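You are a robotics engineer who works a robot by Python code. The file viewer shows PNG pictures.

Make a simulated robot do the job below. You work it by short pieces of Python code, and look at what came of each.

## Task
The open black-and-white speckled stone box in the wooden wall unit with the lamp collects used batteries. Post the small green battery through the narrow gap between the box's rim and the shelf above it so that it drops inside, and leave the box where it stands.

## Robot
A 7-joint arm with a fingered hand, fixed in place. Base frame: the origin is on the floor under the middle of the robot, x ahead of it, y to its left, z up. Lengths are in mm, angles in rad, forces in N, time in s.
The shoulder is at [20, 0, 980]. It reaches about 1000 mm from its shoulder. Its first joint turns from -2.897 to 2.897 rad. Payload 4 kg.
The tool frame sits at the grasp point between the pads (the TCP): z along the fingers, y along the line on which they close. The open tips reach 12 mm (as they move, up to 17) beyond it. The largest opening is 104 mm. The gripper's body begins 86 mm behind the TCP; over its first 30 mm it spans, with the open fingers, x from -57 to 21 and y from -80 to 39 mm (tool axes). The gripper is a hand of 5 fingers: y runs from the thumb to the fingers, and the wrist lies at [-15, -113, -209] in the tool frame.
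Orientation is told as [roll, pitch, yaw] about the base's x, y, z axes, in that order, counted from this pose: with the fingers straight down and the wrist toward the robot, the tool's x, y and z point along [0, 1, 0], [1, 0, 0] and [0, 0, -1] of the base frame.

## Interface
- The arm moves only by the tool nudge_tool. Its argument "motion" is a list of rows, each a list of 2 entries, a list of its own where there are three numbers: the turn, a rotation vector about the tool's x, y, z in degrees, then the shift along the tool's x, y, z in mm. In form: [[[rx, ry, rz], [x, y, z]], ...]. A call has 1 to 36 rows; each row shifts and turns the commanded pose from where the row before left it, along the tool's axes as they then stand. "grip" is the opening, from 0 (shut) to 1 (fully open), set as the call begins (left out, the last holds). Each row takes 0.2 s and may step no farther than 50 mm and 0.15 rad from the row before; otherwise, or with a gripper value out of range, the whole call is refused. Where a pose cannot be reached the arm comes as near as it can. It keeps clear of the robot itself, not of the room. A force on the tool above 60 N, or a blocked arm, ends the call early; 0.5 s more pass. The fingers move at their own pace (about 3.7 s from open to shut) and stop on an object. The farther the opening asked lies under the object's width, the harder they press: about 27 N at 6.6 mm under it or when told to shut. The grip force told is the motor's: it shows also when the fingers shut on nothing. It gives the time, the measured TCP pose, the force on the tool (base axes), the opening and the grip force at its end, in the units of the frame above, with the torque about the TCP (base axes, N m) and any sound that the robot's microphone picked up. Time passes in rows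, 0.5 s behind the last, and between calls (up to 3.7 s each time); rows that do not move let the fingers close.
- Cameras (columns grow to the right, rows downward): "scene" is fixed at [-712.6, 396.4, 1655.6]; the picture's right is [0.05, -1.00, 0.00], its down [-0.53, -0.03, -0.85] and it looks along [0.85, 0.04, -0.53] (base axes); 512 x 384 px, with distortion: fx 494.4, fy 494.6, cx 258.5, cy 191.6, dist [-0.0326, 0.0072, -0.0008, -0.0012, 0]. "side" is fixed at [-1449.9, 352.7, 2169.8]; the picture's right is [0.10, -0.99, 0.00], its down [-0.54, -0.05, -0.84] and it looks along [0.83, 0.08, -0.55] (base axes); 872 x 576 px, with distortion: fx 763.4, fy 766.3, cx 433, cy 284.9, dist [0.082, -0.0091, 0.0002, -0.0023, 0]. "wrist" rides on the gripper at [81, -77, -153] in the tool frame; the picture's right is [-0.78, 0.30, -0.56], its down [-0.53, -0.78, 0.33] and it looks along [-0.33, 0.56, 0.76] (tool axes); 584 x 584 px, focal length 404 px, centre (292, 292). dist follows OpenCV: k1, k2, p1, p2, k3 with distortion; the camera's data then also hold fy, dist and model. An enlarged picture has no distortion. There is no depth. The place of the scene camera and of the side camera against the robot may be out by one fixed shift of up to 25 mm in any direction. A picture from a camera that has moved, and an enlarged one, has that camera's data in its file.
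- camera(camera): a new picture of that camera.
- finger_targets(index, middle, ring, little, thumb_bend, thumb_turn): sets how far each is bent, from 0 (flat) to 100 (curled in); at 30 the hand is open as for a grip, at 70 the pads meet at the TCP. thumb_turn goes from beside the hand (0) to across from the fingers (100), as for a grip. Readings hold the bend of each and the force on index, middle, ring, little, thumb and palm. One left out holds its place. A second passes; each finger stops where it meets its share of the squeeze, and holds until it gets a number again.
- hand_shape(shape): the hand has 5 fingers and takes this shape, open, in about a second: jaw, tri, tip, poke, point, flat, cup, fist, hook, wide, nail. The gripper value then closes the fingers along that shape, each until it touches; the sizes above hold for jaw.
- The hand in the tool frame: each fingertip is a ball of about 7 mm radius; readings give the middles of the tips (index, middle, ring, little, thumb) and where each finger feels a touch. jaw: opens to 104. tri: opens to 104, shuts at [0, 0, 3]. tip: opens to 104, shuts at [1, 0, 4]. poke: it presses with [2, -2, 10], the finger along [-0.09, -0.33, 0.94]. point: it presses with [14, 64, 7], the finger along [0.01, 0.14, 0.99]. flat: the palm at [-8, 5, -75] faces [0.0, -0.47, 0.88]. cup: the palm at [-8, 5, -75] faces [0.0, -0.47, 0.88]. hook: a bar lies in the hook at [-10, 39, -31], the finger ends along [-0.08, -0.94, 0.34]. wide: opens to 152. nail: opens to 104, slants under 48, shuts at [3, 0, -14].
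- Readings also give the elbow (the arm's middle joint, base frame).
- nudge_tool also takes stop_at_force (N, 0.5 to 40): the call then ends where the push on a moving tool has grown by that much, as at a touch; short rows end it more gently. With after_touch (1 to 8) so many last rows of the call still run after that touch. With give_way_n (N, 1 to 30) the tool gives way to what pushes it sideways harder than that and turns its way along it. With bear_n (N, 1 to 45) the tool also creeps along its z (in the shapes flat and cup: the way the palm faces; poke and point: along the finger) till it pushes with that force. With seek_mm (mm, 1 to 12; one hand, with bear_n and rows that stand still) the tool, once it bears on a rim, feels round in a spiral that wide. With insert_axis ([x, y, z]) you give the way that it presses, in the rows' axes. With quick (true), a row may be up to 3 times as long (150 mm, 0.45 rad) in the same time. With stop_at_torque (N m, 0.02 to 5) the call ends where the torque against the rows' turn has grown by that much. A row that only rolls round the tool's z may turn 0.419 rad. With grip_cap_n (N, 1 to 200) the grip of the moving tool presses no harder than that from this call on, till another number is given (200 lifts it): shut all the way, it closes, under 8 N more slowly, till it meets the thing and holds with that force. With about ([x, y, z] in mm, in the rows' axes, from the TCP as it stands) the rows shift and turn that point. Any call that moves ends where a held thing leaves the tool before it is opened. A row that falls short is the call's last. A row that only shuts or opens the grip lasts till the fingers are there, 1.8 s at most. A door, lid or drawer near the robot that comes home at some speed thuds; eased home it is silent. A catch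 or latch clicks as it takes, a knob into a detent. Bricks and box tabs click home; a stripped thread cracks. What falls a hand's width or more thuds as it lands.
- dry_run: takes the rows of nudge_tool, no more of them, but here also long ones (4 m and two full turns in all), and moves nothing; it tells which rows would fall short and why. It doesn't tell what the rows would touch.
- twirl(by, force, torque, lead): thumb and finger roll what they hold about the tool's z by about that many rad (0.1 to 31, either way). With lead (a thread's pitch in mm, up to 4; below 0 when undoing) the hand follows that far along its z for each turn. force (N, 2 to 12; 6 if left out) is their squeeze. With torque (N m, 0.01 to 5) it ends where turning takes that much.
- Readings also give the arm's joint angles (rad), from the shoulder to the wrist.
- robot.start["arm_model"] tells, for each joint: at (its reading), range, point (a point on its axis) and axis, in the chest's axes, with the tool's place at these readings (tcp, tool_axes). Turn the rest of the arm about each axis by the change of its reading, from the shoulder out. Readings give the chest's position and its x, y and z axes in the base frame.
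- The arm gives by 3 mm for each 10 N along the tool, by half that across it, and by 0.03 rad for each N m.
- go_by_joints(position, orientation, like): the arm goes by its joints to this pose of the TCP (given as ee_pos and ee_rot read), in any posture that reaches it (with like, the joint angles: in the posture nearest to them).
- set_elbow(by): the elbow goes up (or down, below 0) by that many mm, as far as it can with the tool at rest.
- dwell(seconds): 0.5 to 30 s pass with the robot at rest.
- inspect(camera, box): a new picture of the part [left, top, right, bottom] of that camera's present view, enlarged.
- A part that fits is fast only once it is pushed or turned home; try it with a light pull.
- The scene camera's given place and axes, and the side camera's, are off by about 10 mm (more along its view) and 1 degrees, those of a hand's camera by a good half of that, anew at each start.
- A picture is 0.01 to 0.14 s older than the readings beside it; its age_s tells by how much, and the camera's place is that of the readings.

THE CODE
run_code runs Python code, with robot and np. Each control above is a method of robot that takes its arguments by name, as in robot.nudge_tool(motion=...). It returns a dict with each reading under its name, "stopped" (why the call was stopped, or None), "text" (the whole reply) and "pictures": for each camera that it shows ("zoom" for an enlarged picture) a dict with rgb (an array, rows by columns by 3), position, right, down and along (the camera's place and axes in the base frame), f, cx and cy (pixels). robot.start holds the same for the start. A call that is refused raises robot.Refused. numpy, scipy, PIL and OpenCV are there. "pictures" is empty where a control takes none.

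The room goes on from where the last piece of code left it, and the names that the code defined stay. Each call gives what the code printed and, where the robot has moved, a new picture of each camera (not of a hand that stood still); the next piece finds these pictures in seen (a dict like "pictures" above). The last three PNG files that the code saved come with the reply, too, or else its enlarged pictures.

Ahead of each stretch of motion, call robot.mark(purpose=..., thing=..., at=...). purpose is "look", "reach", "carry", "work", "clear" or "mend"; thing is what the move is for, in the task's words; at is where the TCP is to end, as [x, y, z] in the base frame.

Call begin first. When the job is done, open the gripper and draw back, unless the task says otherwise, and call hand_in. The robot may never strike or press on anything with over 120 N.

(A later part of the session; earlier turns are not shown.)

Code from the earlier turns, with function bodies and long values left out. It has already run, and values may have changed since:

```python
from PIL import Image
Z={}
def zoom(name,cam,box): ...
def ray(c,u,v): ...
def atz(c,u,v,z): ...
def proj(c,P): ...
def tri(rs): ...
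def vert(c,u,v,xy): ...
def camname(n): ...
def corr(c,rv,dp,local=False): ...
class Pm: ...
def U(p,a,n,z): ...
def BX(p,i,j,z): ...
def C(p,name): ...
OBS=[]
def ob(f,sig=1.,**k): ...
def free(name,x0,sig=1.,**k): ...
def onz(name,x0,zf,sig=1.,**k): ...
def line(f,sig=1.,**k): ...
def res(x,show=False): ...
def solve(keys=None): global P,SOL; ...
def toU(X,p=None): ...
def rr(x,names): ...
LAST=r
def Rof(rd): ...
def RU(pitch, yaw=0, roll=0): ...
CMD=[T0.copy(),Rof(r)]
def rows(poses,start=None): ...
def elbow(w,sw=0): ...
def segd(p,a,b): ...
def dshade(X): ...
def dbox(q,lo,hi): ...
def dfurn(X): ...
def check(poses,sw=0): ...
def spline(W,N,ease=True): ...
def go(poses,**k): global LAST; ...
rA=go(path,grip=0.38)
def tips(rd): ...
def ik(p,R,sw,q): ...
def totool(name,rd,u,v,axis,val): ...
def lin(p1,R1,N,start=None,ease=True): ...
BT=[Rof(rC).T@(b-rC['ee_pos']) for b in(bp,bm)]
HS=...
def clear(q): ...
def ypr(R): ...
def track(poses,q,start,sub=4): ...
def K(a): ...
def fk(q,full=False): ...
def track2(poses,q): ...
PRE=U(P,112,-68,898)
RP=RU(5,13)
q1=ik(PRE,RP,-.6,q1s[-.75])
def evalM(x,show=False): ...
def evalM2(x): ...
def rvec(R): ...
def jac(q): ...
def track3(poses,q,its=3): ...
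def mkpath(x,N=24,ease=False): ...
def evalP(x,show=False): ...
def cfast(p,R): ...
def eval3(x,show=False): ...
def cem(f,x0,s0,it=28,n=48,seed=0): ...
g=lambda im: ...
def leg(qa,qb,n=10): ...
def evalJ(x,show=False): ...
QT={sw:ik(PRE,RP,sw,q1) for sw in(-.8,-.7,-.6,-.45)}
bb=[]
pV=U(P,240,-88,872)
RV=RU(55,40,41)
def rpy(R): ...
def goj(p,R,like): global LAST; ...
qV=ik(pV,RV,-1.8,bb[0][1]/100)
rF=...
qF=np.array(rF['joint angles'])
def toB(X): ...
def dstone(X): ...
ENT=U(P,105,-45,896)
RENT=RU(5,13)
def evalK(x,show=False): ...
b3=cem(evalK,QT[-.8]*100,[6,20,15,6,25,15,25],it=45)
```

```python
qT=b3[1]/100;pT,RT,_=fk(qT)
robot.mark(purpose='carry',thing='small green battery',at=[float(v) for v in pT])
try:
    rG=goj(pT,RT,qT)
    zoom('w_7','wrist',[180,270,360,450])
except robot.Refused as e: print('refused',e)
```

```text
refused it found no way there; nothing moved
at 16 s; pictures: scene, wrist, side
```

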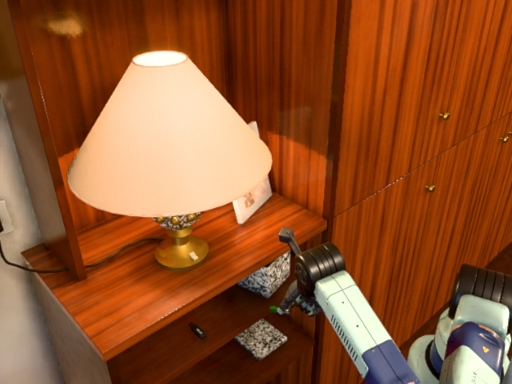

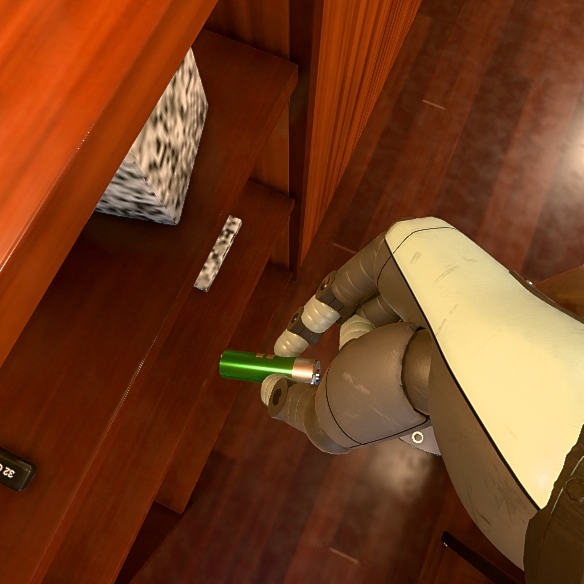

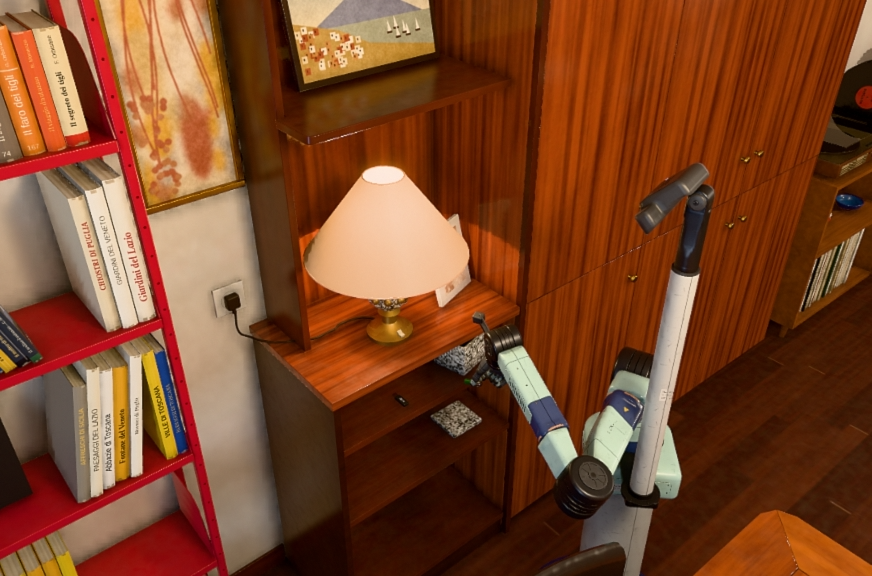

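```python
c=C(P,'sd_base');o,d=ray(c,441,375);print('mast',o+d*(0-o[1])/d[1]);o,d=ray(C(P,'sd_r'),360,410);mast=o+d*(0-o[1])/d[1];print(mast)
def evalK2(x):
    es=[fk(q)[2] for q in leg(qF,x/100,5)]
    return evalK(x)+20*max(0,165-min(np.linalg.norm(e[:2]-mast[:2]) for e in es))
b3=cem(evalK2,QT[-.8]*100,[6,15,15,6,30,15,30],it=50);print(b3);evalK(b3[1],True)
b4=cem(evalK2,ik(PRE,RU(12,25),-.8,q1)*100,[6,15,15,6,30,15,30],it=50,seed=1);print(b4);evalK(b4[1],True)
```

```text
mast [-184.91    0.    814.97]
[-169.13    0.   1399.17]
(np.float64(588.9988888620076), array([-247.4 ,   86.46,  -88.37,  258.04,  111.81,  -70.  ,  170.88]))
[239. -87. 872.] [55. 41. 41.] [-2.71  1.63 -1.93  2.19  1.26  1.43  1.44] [110. 161.  88. 202.] 112 [-325.  159.  959.]
[213. -67. 864.] [53. 35. 37.] [-2.69  1.57 -1.86  2.22  1.25  1.27  1.46] [119. 163.  75. 188.] 79 [-322.  165.  979.]
[188. -51. 855.] [52. 29. 33.] [-2.68  1.52 -1.78  2.24  1.24  1.12  1.47] [130. 169.  63. 177.] 52 [-319.  170. 1000.]
[165. -40. 847.] [50. 24. 28.] [-2.66  1.46 -1.71  2.27  1.23  0.97  1.49] [142. 178.  54. 169.] 36 [-315.  175. 1021.]
[144. -31. 840.] [48. 20. 25.] [-2.64  1.41 -1.63  2.3   1.22  0.82  1.51] [154. 188.  47. 163.] 31 [-309.  180. 1041.]
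[126. -26. 834.] [46. 16. 21.] [-2.63  1.35 -1.56  2.33  1.21  0.67  1.53] [167. 200.  42. 161.] 30 [-303.  183. 1061.]
[111. -23. 828.] [43. 14. 18.] [-2.61  1.3  -1.48  2.36  1.2   0.51  1.55] [180. 213.  38. 162.] 30 [-295.  186. 1082.]
[ 99. -21. 825.] [41. 12. 14.] [-2.59  1.25 -1.41  2.38  1.19  0.36  1.57] [192. 226.  36. 165.] 32 [-287.  188. 1101.]
[ 91. -22. 823.] [39. 11. 12.] [-2.58  1.19 -1.33  2.41  1.18  0.21  1.59] [202. 239.  36. 171.] 34 [-278.  189. 1121.]
[ 87. -23. 823.] [36. 11.  9.] [-2.56  1.14 -1.26  2.44  1.17  0.06  1.61] [212. 250.  38. 178.] 36 [-268.  190. 1140.]
[ 87. -26. 825.] [33. 11.  7.] [-2.54  1.08 -1.18  2.47  1.16 -0.09  1.63] [220. 259.  41. 187.] 38 [-257.  190. 1158.]
[ 90. -29. 830.] [31. 13.  5.] [-2.52  1.03 -1.11  2.5   1.15 -0.24  1.65] [228. 265.  48. 198.] 41 [-245.  188. 1176.]
[ 97. -34. 837.] [27. 15.  4.] [-2.51  0.97 -1.03  2.52  1.14 -0.4   1.67] [235. 270.  56. 209.] 43 [-233.  186. 1194.]
[107. -39. 846.] [24. 18.  3.] [-2.49  0.92 -0.96  2.55  1.13 -0.55  1.69] [241. 274.  68. 221.] 47 [-220.  183. 1210.]
[120. -46. 859.] [20. 21.  2.] [-2.47  0.86 -0.88  2.58  1.12 -0.7   1.71] [248. 276.  60. 233.] 51 [-207.  179. 1227.]
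[115. -46. 871.] [15. 18.  1.] [-2.5   0.91 -0.88  2.57  1.22 -0.74  1.73] [253. 283.  46. 236.] 53 [-220.  180. 1213.]
[110. -45. 884.] [10. 15.  0.] [-2.51  0.95 -0.87  2.56  1.33 -0.78  1.74] [257. 289.  31. 237.] 59 [-231.  182. 1200.]
[105. -45. 896.] [ 5. 13.  0.] [-2.52  0.99 -0.86  2.54  1.43 -0.82  1.75] [262. 293.  18. 236.] 68 [-239.  185. 1188.]
271.6848074129852 70.97744266444354 0.4904990481745474 35.73475633305861
(np.float64(588.913591226999), array([-248.2 ,   86.84,  -87.49,  258.09,  113.54,  -70.  ,  170.92]))
[239. -87. 872.] [55. 41. 41.] [-2.71  1.63 -1.93  2.19  1.26  1.43  1.44] [110. 161.  88. 202.] 112 [-325.  159.  959.]
[214. -67. 863.] [53. 35. 37.] [-2.69  1.57 -1.85  2.22  1.25  1.27  1.46] [119. 164.  75. 188.] 79 [-323.  165.  979.]
[189. -52. 855.] [51. 29. 33.] [-2.68  1.52 -1.78  2.24  1.25  1.12  1.48] [130. 170.  62. 177.] 53 [-319.  170. 1000.]
[166. -40. 847.] [50. 24. 29.] [-2.66  1.46 -1.7   2.27  1.24  0.97  1.49] [142. 178.  53. 169.] 36 [-315.  175. 1020.]
[146. -32. 839.] [48. 20. 25.] [-2.64  1.41 -1.63  2.3   1.23  0.82  1.51] [155. 189.  46. 164.] 31 [-310.  179. 1041.]
[128. -26. 832.] [46. 17. 21.] [-2.63  1.36 -1.55  2.33  1.22  0.67  1.53] [168. 201.  41. 161.] 30 [-303.  182. 1061.]
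[113. -23. 827.] [43. 14. 18.] [-2.61  1.3  -1.48  2.36  1.21  0.51  1.55] [181. 214.  37. 162.] 30 [-296.  185. 1081.]
[101. -22. 823.] [41. 12. 15.] [-2.6   1.25 -1.4   2.38  1.2   0.36  1.57] [193. 227.  35. 166.] 32 [-288.  187. 1101.]
[ 93. -23. 821.] [39. 11. 12.] [-2.58  1.19 -1.33  2.41  1.19  0.21  1.59] [204. 240.  34. 172.] 34 [-279.  188. 1120.]
[ 89. -24. 821.] [36. 11. 10.] [-2.56  1.14 -1.25  2.44  1.18  0.06  1.61] [213. 252.  36. 180.] 36 [-269.  189. 1139.]
[ 89. -27. 823.] [33. 12.  7.] [-2.55  1.09 -1.18  2.47  1.17 -0.09  1.63] [222. 261.  40. 189.] 39 [-258.  188. 1157.]
[ 92. -31. 828.] [30. 13.  6.] [-2.53  1.03 -1.1   2.5   1.16 -0.24  1.65] [230. 267.  46. 200.] 42 [-247.  187. 1175.]
[ 99. -36. 835.] [27. 15.  4.] [-2.51  0.98 -1.03  2.52  1.15 -0.4   1.67] [237. 272.  55. 211.] 45 [-235.  185. 1193.]
[109. -42. 844.] [24. 18.  3.] [-2.5   0.92 -0.95  2.55  1.14 -0.55  1.69] [243. 276.  67. 223.] 49 [-222.  182. 1209.]
[122. -49. 857.] [20. 21.  2.] [-2.48  0.87 -0.87  2.58  1.14 -0.7   1.71] [250. 279.  63. 236.] 53 [-209.  178. 1225.]
[116. -48. 870.] [15. 18.  1.] [-2.5   0.91 -0.87  2.57  1.24 -0.74  1.73] [254. 285.  47. 238.] 55 [-221.  179. 1213.]
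[111. -46. 883.] [10. 15.  0.] [-2.52  0.95 -0.87  2.56  1.33 -0.78  1.74] [258. 290.  32. 238.] 60 [-231.  181. 1200.]
[105. -45. 896.] [ 5. 13.  0.] [-2.52  0.99 -0.86  2.54  1.43 -0.82  1.75] [262. 293.  18. 236.] 68 [-239.  185. 1188.]
272.7175573872573 70.66676656634543 0.9787645710830719 35.78819537570712
at 16 s; pictures: none, as the robot has not moved
```

```python
qT=b3[1]/100;pT,RT,_=fk(qT)
robot.mark(purpose='carry',thing='small green battery',at=[float(v) for v in pT])
try:
    rG=goj(pT,RT,qT)
    zoom('w_7','wrist',[180,270,360,450])
except robot.Refused as e: print('refused',e)
```

```text
clock: 19.9
ee_pos: [203.2, 336.3, 857.8]
ee_rot: [1.216, 0.029, -0.438]
ft_force: [-0.5, -0.8, -0.8]
moment: [-0.01, 0.0, 0.02]
opening: 10.2
finger_force: 5.4
shape: tip
bend: [67.0, 100.0, 100.0, 100.0, 65.0, 100.0]
finger forces: [5.2, 0.0, 0.0, 0.0, 5.2, 0.1]
fingertips: [[0.4, 10.1, 4.3], [-7.8, -1.9, -59.3], [-23.9, -4.1, -64.2], [-36.8, -5.1, -70.4], [1.4, -13.6, 3.1]]
touch: [[0.2, 5.0, 4.1], -, -, -, [-0.3, -8.2, 3.3]]
joint angles: [-2.435, 0.826, -0.843, 2.58, 1.138, -0.74, 1.669]
elbow: [-191.3, 182.9, 1239.8]
chest position: [1.1, 0.6, 979.6]
chest axes: [[1.0, 0.0, 0.0], [0.0, 1.0, 0.0], [0.0, 0.0, 1.0]]
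unit frame [118.68 -46.99 857.8 ] [20.32 20.51  1.77] dq [ 0.04 -0.04  0.04 -0.    0.02 -0.04 -0.04]
w_7 {'f': 1312.5, 'cx': 363.4, 'cy': 71.4} (584, 584, 3)
at 20 s; pictures: scene, wrist, side, 067_zoom.png
```

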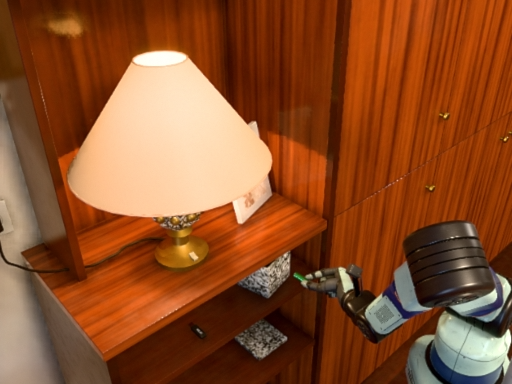

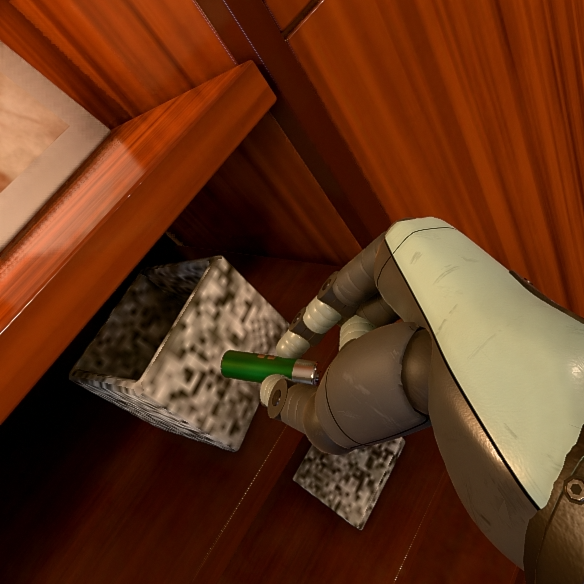

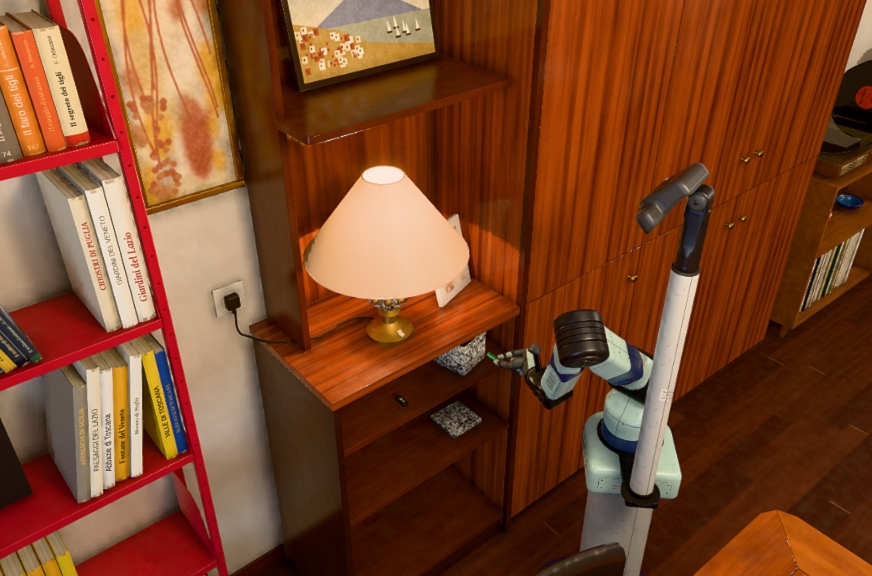

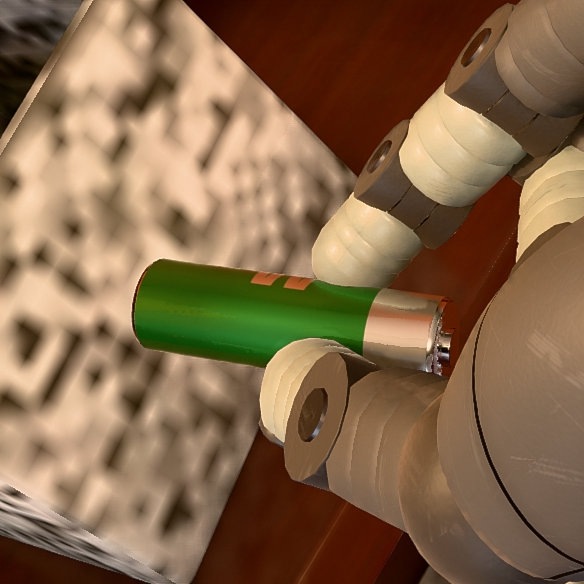

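```python
Z['w_7f']=seen['wrist'];qG=np.array(rG['joint angles'])
zoom('w_7box','wrist',[50,215,300,465]);zoom('w_7top','wrist',[150,20,350,220]);zoom('sc_G','scene',[270,245,380,325])
def gam(im,g=.55): return (255*(im/255.)**g).astype(np.uint8)
Image.fromarray(gam(Z['w_7box']['rgb'])).resize((1168,1168),Image.LANCZOS).save('a.png');Image.fromarray(Z['w_7top']['rgb']).save('b.png');Image.fromarray(Z['sc_G']['rgb']).resize((1024,768),Image.LANCZOS).save('c.png')
zr=P['z1']+P['bh']
print(2*proj(C(P,'w_7box'),[BX(P,0,0,zr),BX(P,1,0,zr),BX(P,1,1,zr),BX(P,0,1,zr),BX(P,0,0,P['z1'])]))
print(proj(C(P,'w_7top'),[U(P,0,0,P['zt']),U(P,0,0,P['zt']-P['th'])]))
print(2*proj(C(P,'sc_G'),[Rof(rG)@b+rG['ee_pos'] for b in BT]),2*proj(C(P,'sc_G'),tips(rG)))
```

```text
w_7box {'f': 945.0, 'cx': 565.3, 'cy': 179.9} (584, 584, 3)
w_7top {'f': 1181.2, 'cx': 414.6, 'cy': 794.2} (584, 584, 3)
sc_G {'f': 2287.5, 'cx': -53.4, 'cy': -242.0} (384, 512, 3)
[[ 399.02  831.69]
 [ 792.58  173.75]
 [ 424.09  237.58]
 [  58.9   753.77]
 [ 877.3  1113.36]]
[[296.97 107.84]
 [372.46 226.12]]
[[382.34 381.74]
 [232.47 276.7 ]] [[346.63 310.98]
 [556.73 368.48]
 [586.87 426.12]
 [620.13 470.78]
 [314.62 359.56]]
at 20 s; pictures: a.png, b.png, c.png
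```

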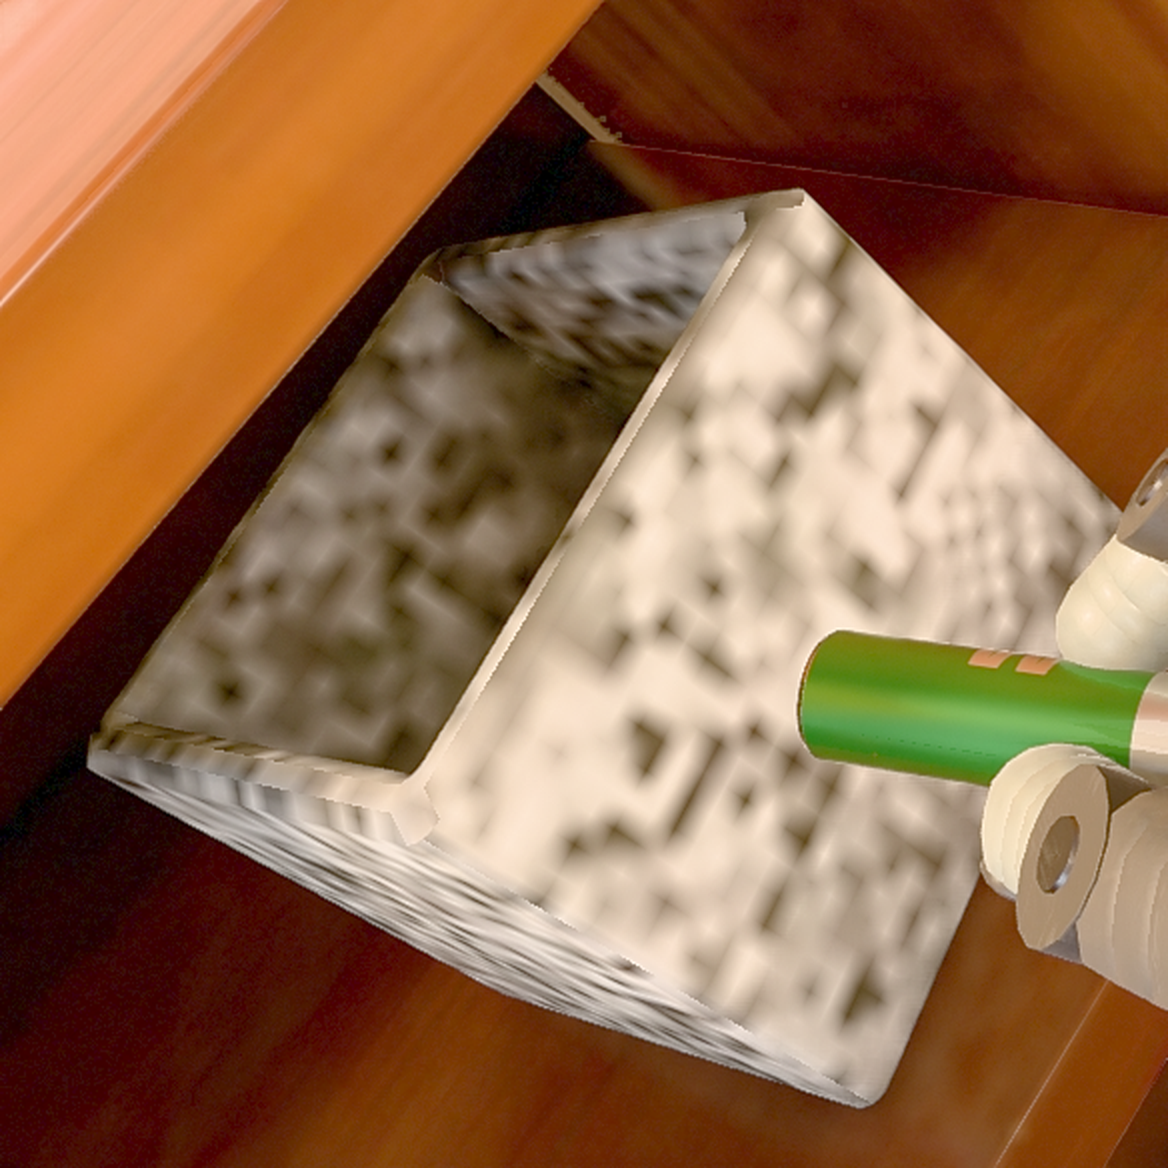

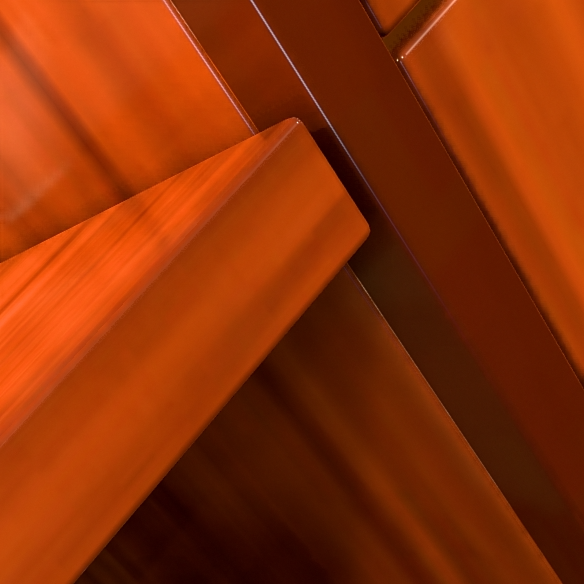

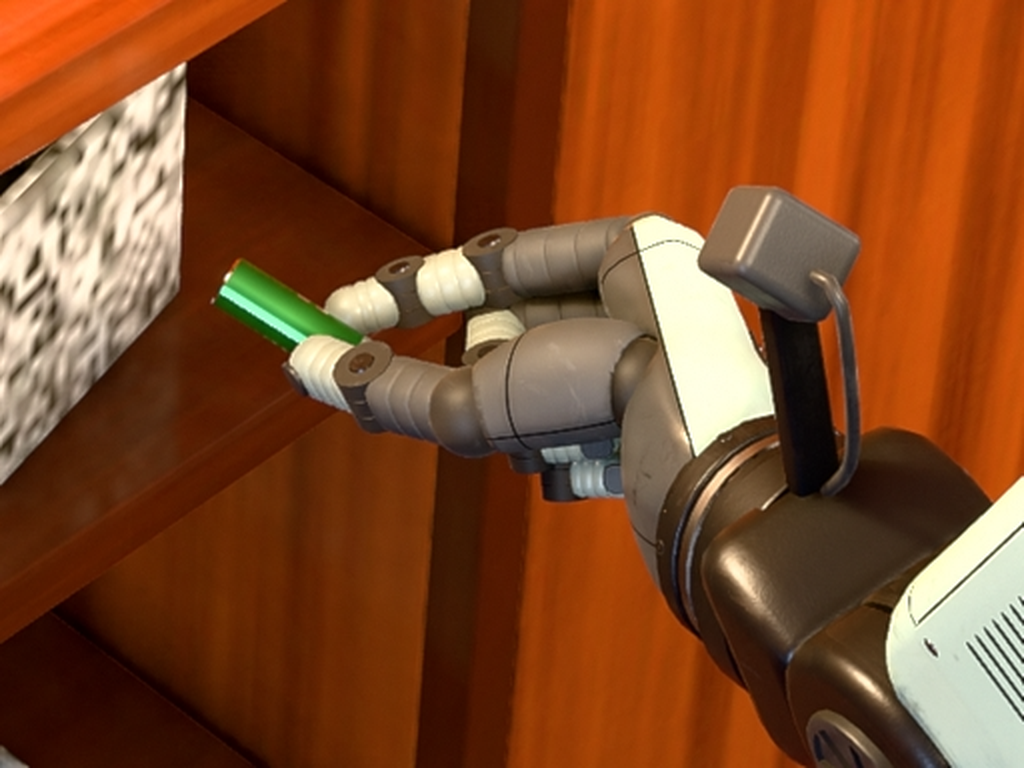

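```python
OBS[:]=[o for o in OBS if not (o[1] in('w_6box','sc_box','sd_box') and tuple(o[2]) in[(134,391),(247,167),(337,355)]) and tuple(o[2]) not in[(218.5,323),(368,341)]]
ob(lambda p:BX(p,0,0,p['z1']+p['bh']),3,w_7box=(202.5,411))
ob(lambda p:BX(p,0,0,p['z1']+p['bh']),1,sd_box=(337,351),sc_box=(247,164))
ob(lambda p:BX(p,1,0,p['z1']+p['bh']),3,w_7box=(400,91))
ob(lambda p:BX(p,1,1,p['z1']+p['bh']),3,w_7box=(214,124))
ob(lambda p:BX(p,0,1,p['z1']+p['bh']),3,w_7box=(37.5,377.5))
ob(lambda p:BX(p,0,0,p['z1']),3,w_7box=(439,556))
ob(lambda p:U(p,0,0,p['zt']),2,w_7top=(297,115))
ob(lambda p:U(p,0,0,p['zt']-p['th']),2,w_7top=(373,233))
line(lambda p:(U(p,0,0,p['zt']-p['th']),U(p,600,0,p['zt']-p['th'])),3,w_7box=[(303,0),(0,356)])
ftG=tips(rG);ob(lambda p:ftG[0],1.5,sc_G=(173,155.5));ob(lambda p:ftG[4],1.5,sc_G=(156,180))
solve(['wristr','wristp','O','yaw','zt','th','z1','n1','box','byaw','bw','bd','bh'])
zr=P['z1']+P['bh'];zu=P['zt']-P['th'];print('rim',zr,'under',zu)
print('inner corners',[toB(atz(C(P,'w_7box'),u/2,v/2,zr-.5)) for u,v in[(412,773),(745,213),(125,716)]])
def tt(name,rd,u,v):
    o,d=ray(C(P,name),u,v);R=Rof(rd);return R.T@(o-rd['ee_pos']),R.T@d
for nme,w_,s_ in[('palm cross',('w_1h',rA,377,103),(641,251)),('idx PIP',('w_7',rG,477,47),(490,240)),('idx DIP',('w_7',rG,379,157),(400,266)),('thumb IP',('w_7',rG,313,413),(362,362)),('bat far',('w_7',rG,152,303),(229,281))]:
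    print(nme,tri([tt(*w_),tt('sc_G',rG,s_[0]/2,s_[1]/2)]))
for nme,uv,x in[('mid DIP front',(465,358),-2),('ring DIP front',(510,466),-32),('little DIP front',(542,494),-46)]:
    o,d=tt('sc_G',rG,uv[0]/2,uv[1]/2);print(nme,o+d*(x-o[0])/d[0])
```

```text
sd_low [712. 449.] [-2.29  1.33]
w_1bat [378. 430.] [ 1.07 -2.12]
w_1bat [269. 333.] [ 3.23 -0.21]
sd_box [337. 351.] [1.73 2.55]
sc_box [247. 164.] [0.85 3.45]
cost 67.01095644968042
wristr [ 0.53 -0.11 -0.01] +- [0.1 0.1 0.1]
wristp [  4.68  -0.48 -10.08] +- [0.5 0.4 0.6]
O [321.02 286.08] +- [0.7 0.4]
yaw 135.06 +- 0.1
zt 953.49 +- 0.5
th 24.16 +- 0.4
z1 773.57 +- 0.8
n1 9.28 +- 0.6
box [172.11  36.19] +- [0.7 0.6]
byaw 13.67 +- 0.3
bw 107.7 +- 0.7
bd 107.85 +- 1.3
bh 95.88 +- 0.9
rim 869.452274271164 under 929.3319705354729
inner corners [array([  6.93,   6.6 , 868.95]), array([101.81,   7.98, 868.95]), array([  7.31,  97.98, 868.95])]
palm cross (array([ 21.48,  10.65, -85.7 ]), [1.3, 1.3])
idx PIP (array([ 12.57,  26.07, -34.52]), [0.1, 0.1])
idx DIP (array([  9.53,  17.9 , -10.61]), [0.0, 0.0])
thumb IP (array([  9.23, -24.73, -17.62]), [0.3, 0.3])
bat far (array([19.63, -4.05, 27.83]), [0.6, 0.6])
mid DIP front [ -2.    -6.53 -36.39]
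ring DIP front [-32.   -11.32 -42.68]
little DIP front [-46.    -4.02 -45.04]
at 20 s; pictures: none, as the robot has not moved
```

```python
def PB(s,d,z): return BX(P,s/P['bw'],d/P['bd'],z)
RI=RU(2,P['byaw']);ZI=898.5
pMouth=PB(50,-30,ZI);pIn=PB(50,23,ZI)
uc=toU(CMD[0]);yc=ypr(CMD[1])
path=spline([[*uc,*yc],[*toU(PB(50,-62,890)),6,15,0],[*toU(pMouth),2,P['byaw'],0]],9)
def batclr(p,R):
    pts=[p+R@b for b in(np.array([-15.5,0,-6]),np.array([19.6,-3,28]))]
    return round(min(dfurn(x) for x in pts)-7,1),round(min(dstone(x) for x in pts)-7,1),round(dfurn(p+R@np.array([22,22,-82.])),1),round(dstone(p+R@np.array([-28,15,-36.]))-9,1)
for p,R in path+lin(pIn,RI,4,start=path[-1]): print(toB(p).round(),batclr(p,R))
d=robot.dry_run(motion=rows(path+lin(pIn,RI,4,start=path[-1])));print(d['text'])
if d['text'].startswith('every row'):
    robot.mark(purpose='carry',thing='small green battery',at=[float(v) for v in pMouth])
    rH=go(path);print('box frame',toB(rH['ee_pos']))
    zoom('w_8','wrist',[150,230,400,480]);zoom('sc_H','scene',[235,225,345,305])
```

```text
[ 34. -92. 862.] (np.float64(54.3), np.float64(52.6), np.float64(106.5), np.float64(124.2))
[ 38. -89. 868.] (np.float64(46.5), np.float64(50.7), np.float64(104.9), np.float64(120.7))
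[ 42. -84. 875.] (np.float64(37.2), np.float64(48.3), np.float64(101.4), np.float64(114.9))
[ 46. -76. 881.] (np.float64(28.5), np.float64(45.6), np.float64(95.8), np.float64(106.8))
[ 49. -67. 887.] (np.float64(21.3), np.float64(43.2), np.float64(88.4), np.float64(97.1))
[ 51. -58. 892.] (np.float64(15.6), np.float64(41.3), np.float64(80.0), np.float64(86.7))
[ 51. -47. 895.] (np.float64(11.4), np.float64(39.9), np.float64(70.2), np.float64(75.1))
[ 51. -37. 897.] (np.float64(8.8), np.float64(38.0), np.float64(61.3), np.float64(64.7))
[ 50. -30. 898.] (np.float64(7.4), np.float64(32.0), np.float64(55.4), np.float64(58.0))
[ 50. -20. 898.] (np.float64(7.4), np.float64(22.9), np.float64(45.8), np.float64(48.0))
[ 50.  -4. 898.] (np.float64(7.4), np.float64(10.0), np.float64(30.2), np.float64(31.5))
[ 50.  13. 898.] (np.float64(7.4), np.float64(6.8), np.float64(15.4), np.float64(15.1))
[ 50.  23. 898.] (np.float64(7.4), np.float64(6.8), np.float64(8.8), np.float64(5.1))
every row is in reach
fingertips at the last pose, as now bent (base frame): [[290.0, 425.0, 899.0], [247.0, 377.0, 893.0], [242.0, 373.0, 876.0], [238.0, 369.0, 864.0], [269.0, 437.0, 899.0]]
clock: 22.3
ee_pos: [252.4, 381.2, 896.9]
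ee_rot: [1.532, 0.002, -0.545]
ft_force: [0.2, 0.4, -0.9]
moment: [0.02, 0.0, -0.01]
opening: 9.4
finger_force: 5.2
shape: tip
bend: [66.0, 100.0, 100.0, 100.0, 65.0, 100.0]
finger forces: [4.3, 0.0, 0.0, 0.1, 4.2, 0.1]
fingertips: [[0.4, 10.1, 4.3], [-8.1, -1.8, -57.7], [-23.9, -4.1, -64.2], [-36.8, -5.1, -70.4], [0.8, -12.7, 2.8]]
touch: [[-0.1, 5.7, 4.5], -, -, -, [0.0, -7.9, 4.3]]
joint angles: [-2.311, 1.012, -0.859, 2.396, 1.267, -0.874, 1.789]
elbow: [-196.7, 237.5, 1182.5]
joints allow a turn about the tool's z of: [1.396, -2.618]
chest position: [1.1, 0.6, 979.6]
chest axes: [[1.0, 0.0, 0.0], [0.0, 1.0, 0.0], [0.0, 0.0, 1.0]]
unit frame [115.76  18.86 896.9 ] err [ 0.48 -0.48 -1.6 ] [ 0.05 -0.22  0.11]
box frame [ 50.66 -30.16 896.9 ]
w_8 {'f': 945.0, 'cx': 331.7, 'cy': 144.8} (584, 584, 3)
sc_H {'f': 2292.6, 'cx': 109.0, 'cy': -149.4} (384, 512, 3)
at 22 s; pictures: scene, wrist, side, 074_zoom.png, 075_zoom.png
```

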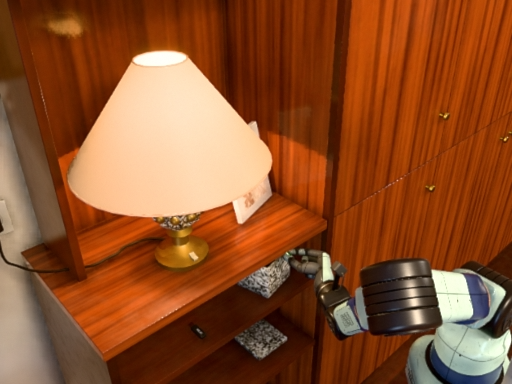

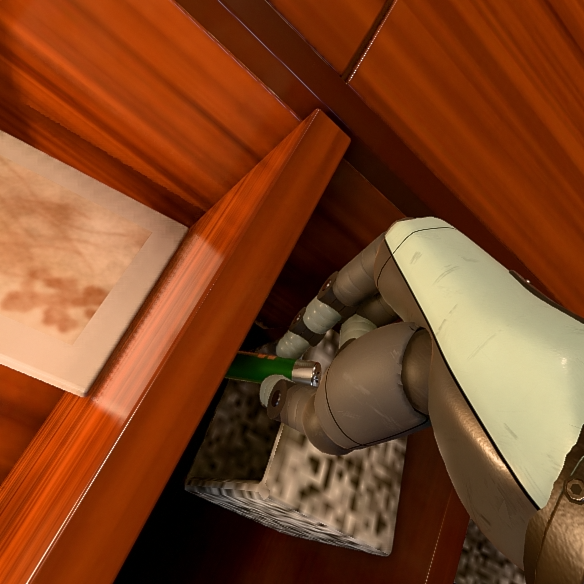

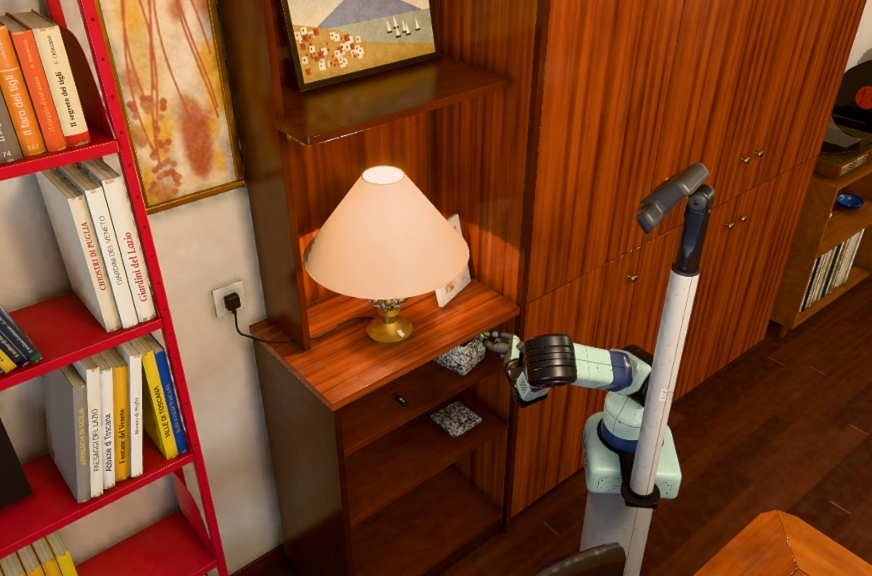

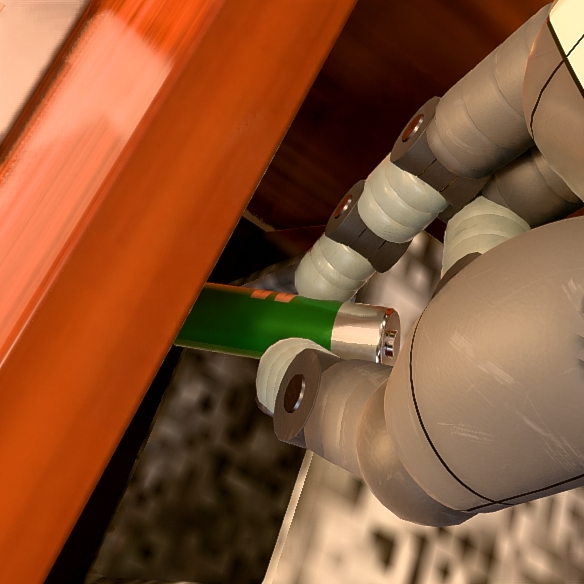

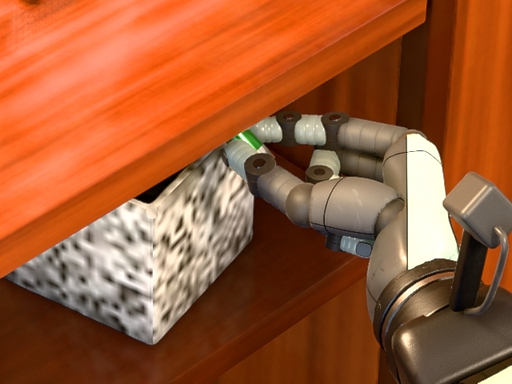

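```python
Z['w_8f']=seen['wrist']
print('model check',proj(C(P,'w_8f'),[BX(P,0,0,zr),BX(P,0,1,zr),BX(P,0,0,P['z1'])]))
pIn=PB(50,23,899.5)
robot.mark(purpose='carry',thing='small green battery',at=[float(v) for v in pIn])
path=[(PB(50,d,z),RI) for d,z in[(-22,899.3),(-13,899.5),(-4,899.5),(4,899.5),(11,899.5),(17,899.5),(21,899.5),(23,899.5)]]
rI=go(path,stop_at_force=2.5);print('box frame',toB(rI['ee_pos']))
zoom('w_9','wrist',[200,260,480,540]);zoom('sc_I','scene',[235,225,345,305])
```

```text
model check [[262.34 494.82]
 [179.82 486.37]
 [392.02 556.22]]
clock: 25.0
ee_pos: [279.1, 427.2, 900.3]
ee_rot: [1.532, 0.002, -0.545]
ft_force: [0.2, 0.6, -0.5]
moment: [-0.03, 0.02, -0.02]
opening: 9.4
finger_force: 5.4
shape: tip
bend: [66.0, 100.0, 100.0, 100.0, 65.0, 100.0]
finger forces: [4.2, 0.0, 0.0, 0.0, 4.2, 0.1]
fingertips: [[0.4, 10.1, 4.3], [-8.1, -1.8, -57.7], [-23.9, -4.1, -64.2], [-36.8, -5.1, -70.4], [0.8, -12.7, 2.8]]
touch: [[-0.3, 5.3, 5.4], -, -, -, [-0.2, -8.1, 3.9]]
joint angles: [-2.224, 1.033, -0.897, 2.262, 1.229, -0.817, 1.726]
elbow: [-177.5, 257.1, 1174.4]
joints allow a turn about the tool's z of: [1.396, -2.967]
chest position: [1.1, 0.6, 979.6]
chest axes: [[1.0, 0.0, 0.0], [0.0, 1.0, 0.0], [0.0, 0.0, 1.0]]
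unit frame [129.35  70.28 900.3 ] err [-0.33  0.22  0.8 ] [ 0.05 -0.22  0.11]
box frame [ 49.61  23.02 900.3 ]
w_9 {'f': 843.7, 'cx': 191.9, 'cy': 66.7} (584, 584, 3)
sc_I {'f': 2292.6, 'cx': 109.0, 'cy': -149.4} (384, 512, 3)
at 25 s; pictures: scene, wrist, side, 078_zoom.png, 079_zoom.png
```

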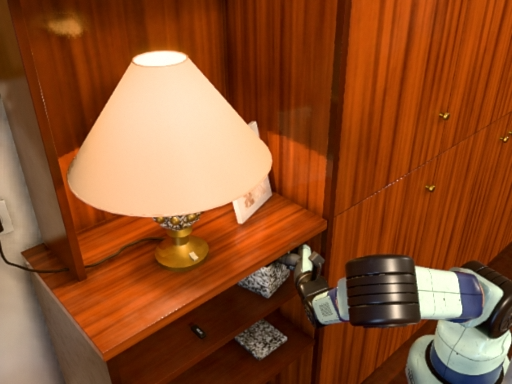

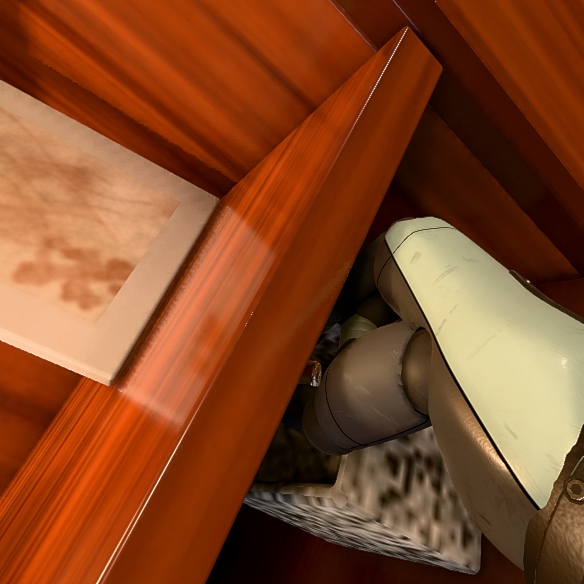

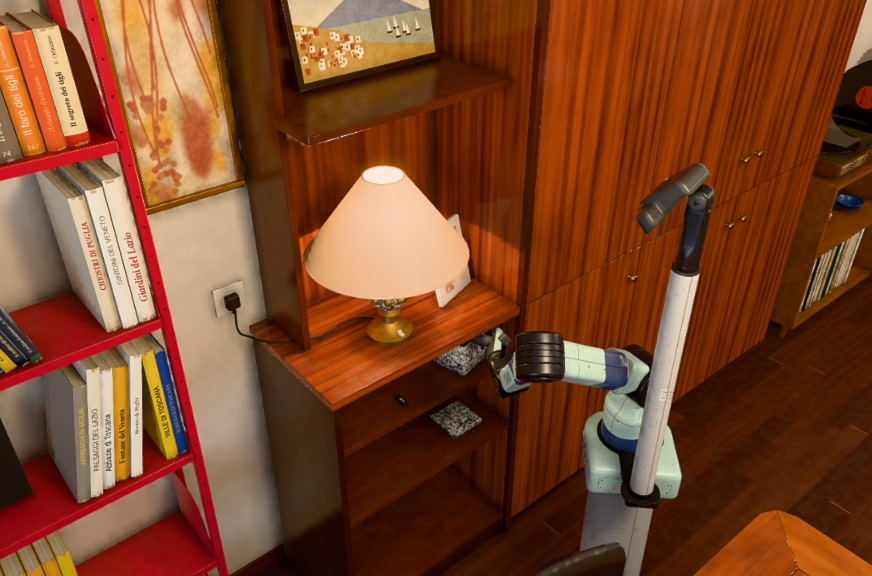

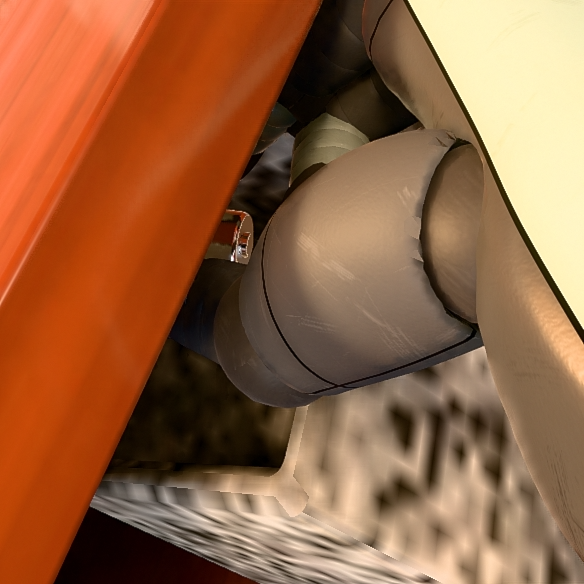

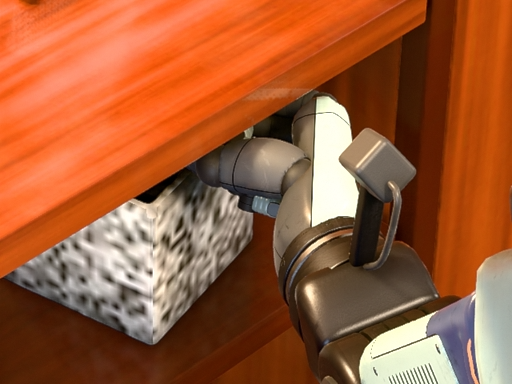

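```python
print('inner corner',toB(atz(C(P,'w_9'),279,468,zr-.5)),'battery ends',[toB(Rof(rI)@b+rI['ee_pos']) for b in BT])
robot.mark(purpose='clear',thing='small green battery',at=[float(v) for v in CMD[0]])
rJ=go([(CMD[0].copy(),CMD[1].copy())],grip=0.26)
zoom('w_10','wrist',[200,260,480,540]);zoom('sc_J','scene',[235,225,345,305])
```

```text
inner corner [  6.59   3.5  868.95] battery ends [array([ 48.98,  15.92, 886.19]), array([ 49.03,  52.21, 917.26])]
clock: 26.7
ee_pos: [279.1, 427.3, 900.3]
ee_rot: [1.532, 0.002, -0.545]
ft_force: [0.4, 0.9, 1.2]
mean force: [0.04, -0.09, -0.07]
moment: [0.0, 0.03, -0.02]
opening: 27.1
finger_force: 0.1
shape: tip
bend: [58.0, 93.0, 95.0, 97.0, 59.0, 100.0]
finger forces: [0.0, 0.0, 0.0, 0.1, 0.1, 0.0]
fingertips: [[-0.4, 21.1, 3.3], [-9.8, -2.9, -48.3], [-25.3, -7.4, -56.0], [-37.3, -8.1, -61.6], [0.3, -21.0, 3.1]]
joint angles: [-2.224, 1.033, -0.897, 2.262, 1.229, -0.817, 1.726]
elbow: [-177.5, 257.1, 1174.4]
joints allow a turn about the tool's z of: [1.396, -2.967]
chest position: [1.1, 0.6, 979.6]
chest axes: [[1.0, 0.0, 0.0], [0.0, 1.0, 0.0], [0.0, 0.0, 1.0]]
unit frame [129.42  70.35 900.3 ] err [-0.33  0.32  0.8 ] [ 0.05 -0.22  0.11]
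w_10 {'f': 843.7, 'cx': 191.9, 'cy': 66.7} (584, 584, 3)
sc_J {'f': 2292.6, 'cx': 109.0, 'cy': -149.4} (384, 512, 3)
at 27 s; pictures: scene, wrist, side, 082_zoom.png, 083_zoom.png
```

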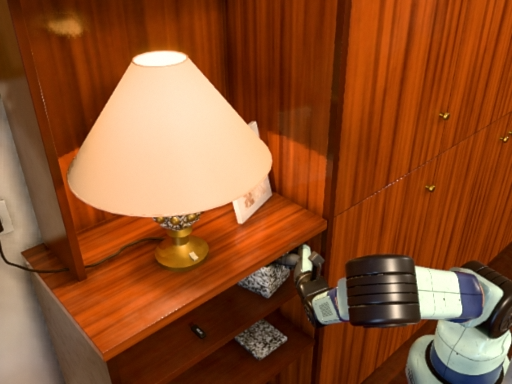

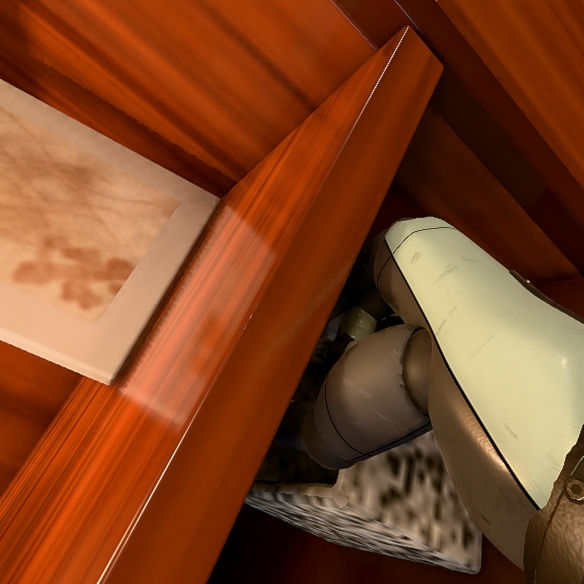

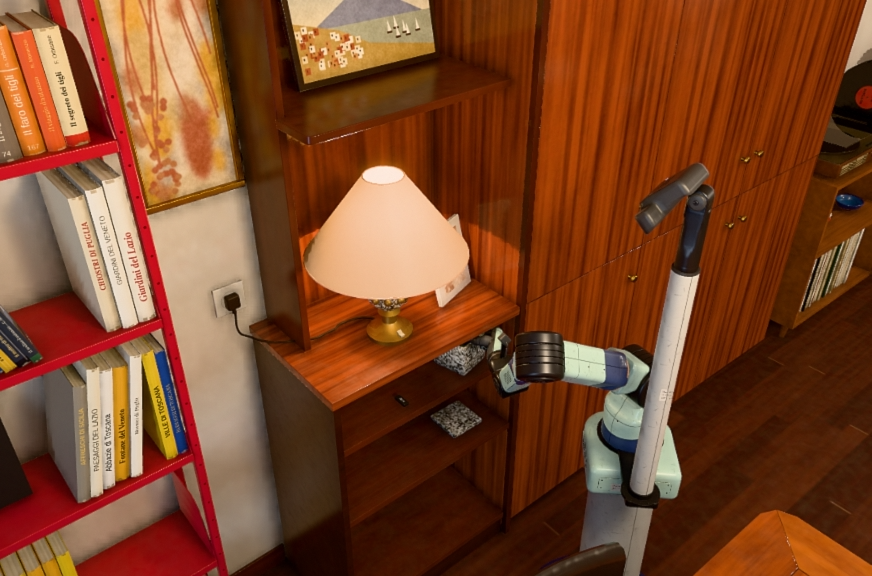

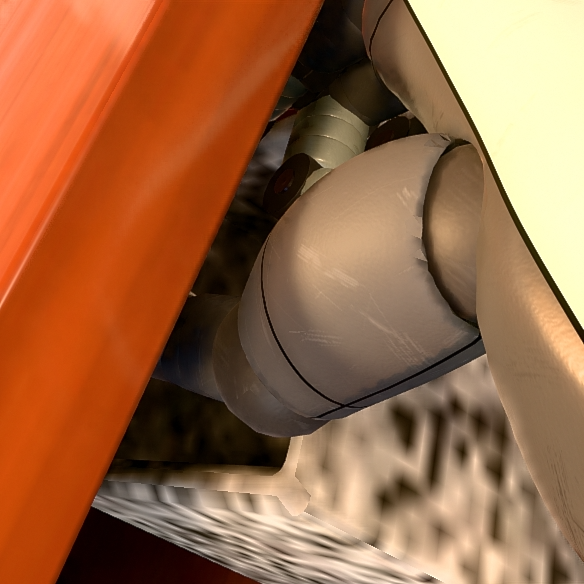

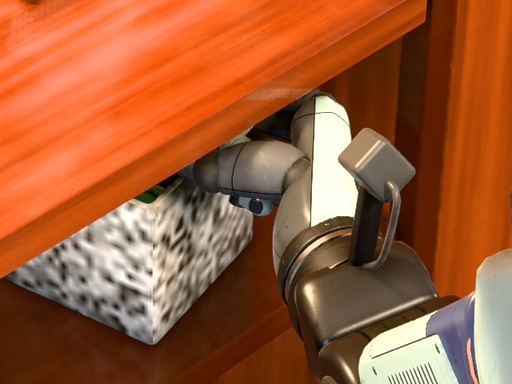

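```python
pOut=U(P,118,-75,900)
path=[(PB(50,d,899.5),RI) for d in(16,4,-12,-32,-55)]
path+=[(PB(s,d,899.5),RI) for s,d in[(47,-78),(41,-99),(35,-114),(32,-121)]]
print(toU(path[-1][0]))
d=robot.dry_run(motion=rows(path));print(d['text'])
tr,er=track3(path,np.array(rJ['joint angles']));print(tr[-1],fk(tr[-1])[2])
if d['text'].startswith('every row'):
    robot.mark(purpose='clear',thing='speckled stone box',at=[float(v) for v in path[-1][0]])
    rK=go(path,grip=1.0)
    zoom('sc_K','scene',[220,225,320,325]);zoom('sd_K','side',[410,290,550,385]);zoom('sc_K2','scene',[245,255,295,290])
```

```text
[112.43 -73.82 899.5 ]
every row is in reach
fingertips at the last pose, as now bent (base frame): [[209.0, 306.0, 900.0], [162.0, 273.0, 892.0], [154.0, 268.0, 877.0], [150.0, 263.0, 865.0], [173.0, 327.0, 900.0]]
[-2.54  0.94 -0.74  2.57  1.54 -0.96  1.75] [-233.86  174.02 1202.91]
clock: 29.1
ee_pos: [192.4, 313.7, 901.3]
ee_rot: [1.532, 0.002, -0.545]
ft_force: [0.2, -0.2, 0.1]
moment: [0.01, 0.01, 0.01]
opening: 96.9
finger_force: 0.2
shape: tip
bend: [32.0, 93.0, 95.0, 96.0, 30.0, 97.0]
finger forces: [0.0, 0.1, 0.1, 0.0, 0.1, 0.0]
fingertips: [[-0.3, 57.2, 1.7], [-9.8, -2.9, -48.3], [-24.7, -6.7, -55.4], [-37.3, -8.1, -61.6], [-1.0, -59.2, 2.3]]
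joint angles: [-2.536, 0.935, -0.744, 2.571, 1.527, -0.958, 1.752]
elbow: [-230.3, 174.7, 1204.3]
joints allow a turn about the tool's z of: [0.873, -1.047]
chest position: [1.1, 0.6, 979.6]
chest axes: [[1.0, 0.0, 0.0], [0.0, 1.0, 0.0], [0.0, 0.0, 1.0]]
unit frame [110.55 -71.3  901.3 ] err [3.1  0.46 1.8 ] [ 0.05 -0.22  0.11]
sc_K {'f': 1890.2, 'cx': 211.5, 'cy': -127.9} (384, 512, 3)
sd_K {'f': 4662.8, 'cx': 149.1, 'cy': -31.0} (577, 872, 3)
sc_K2 {'f': 5052.7, 'cx': 137.7, 'cy': -635.8} (384, 512, 3)
at 30 s; pictures: scene, wrist, side, 087_zoom.png, 088_zoom.png, 089_zoom.png
```

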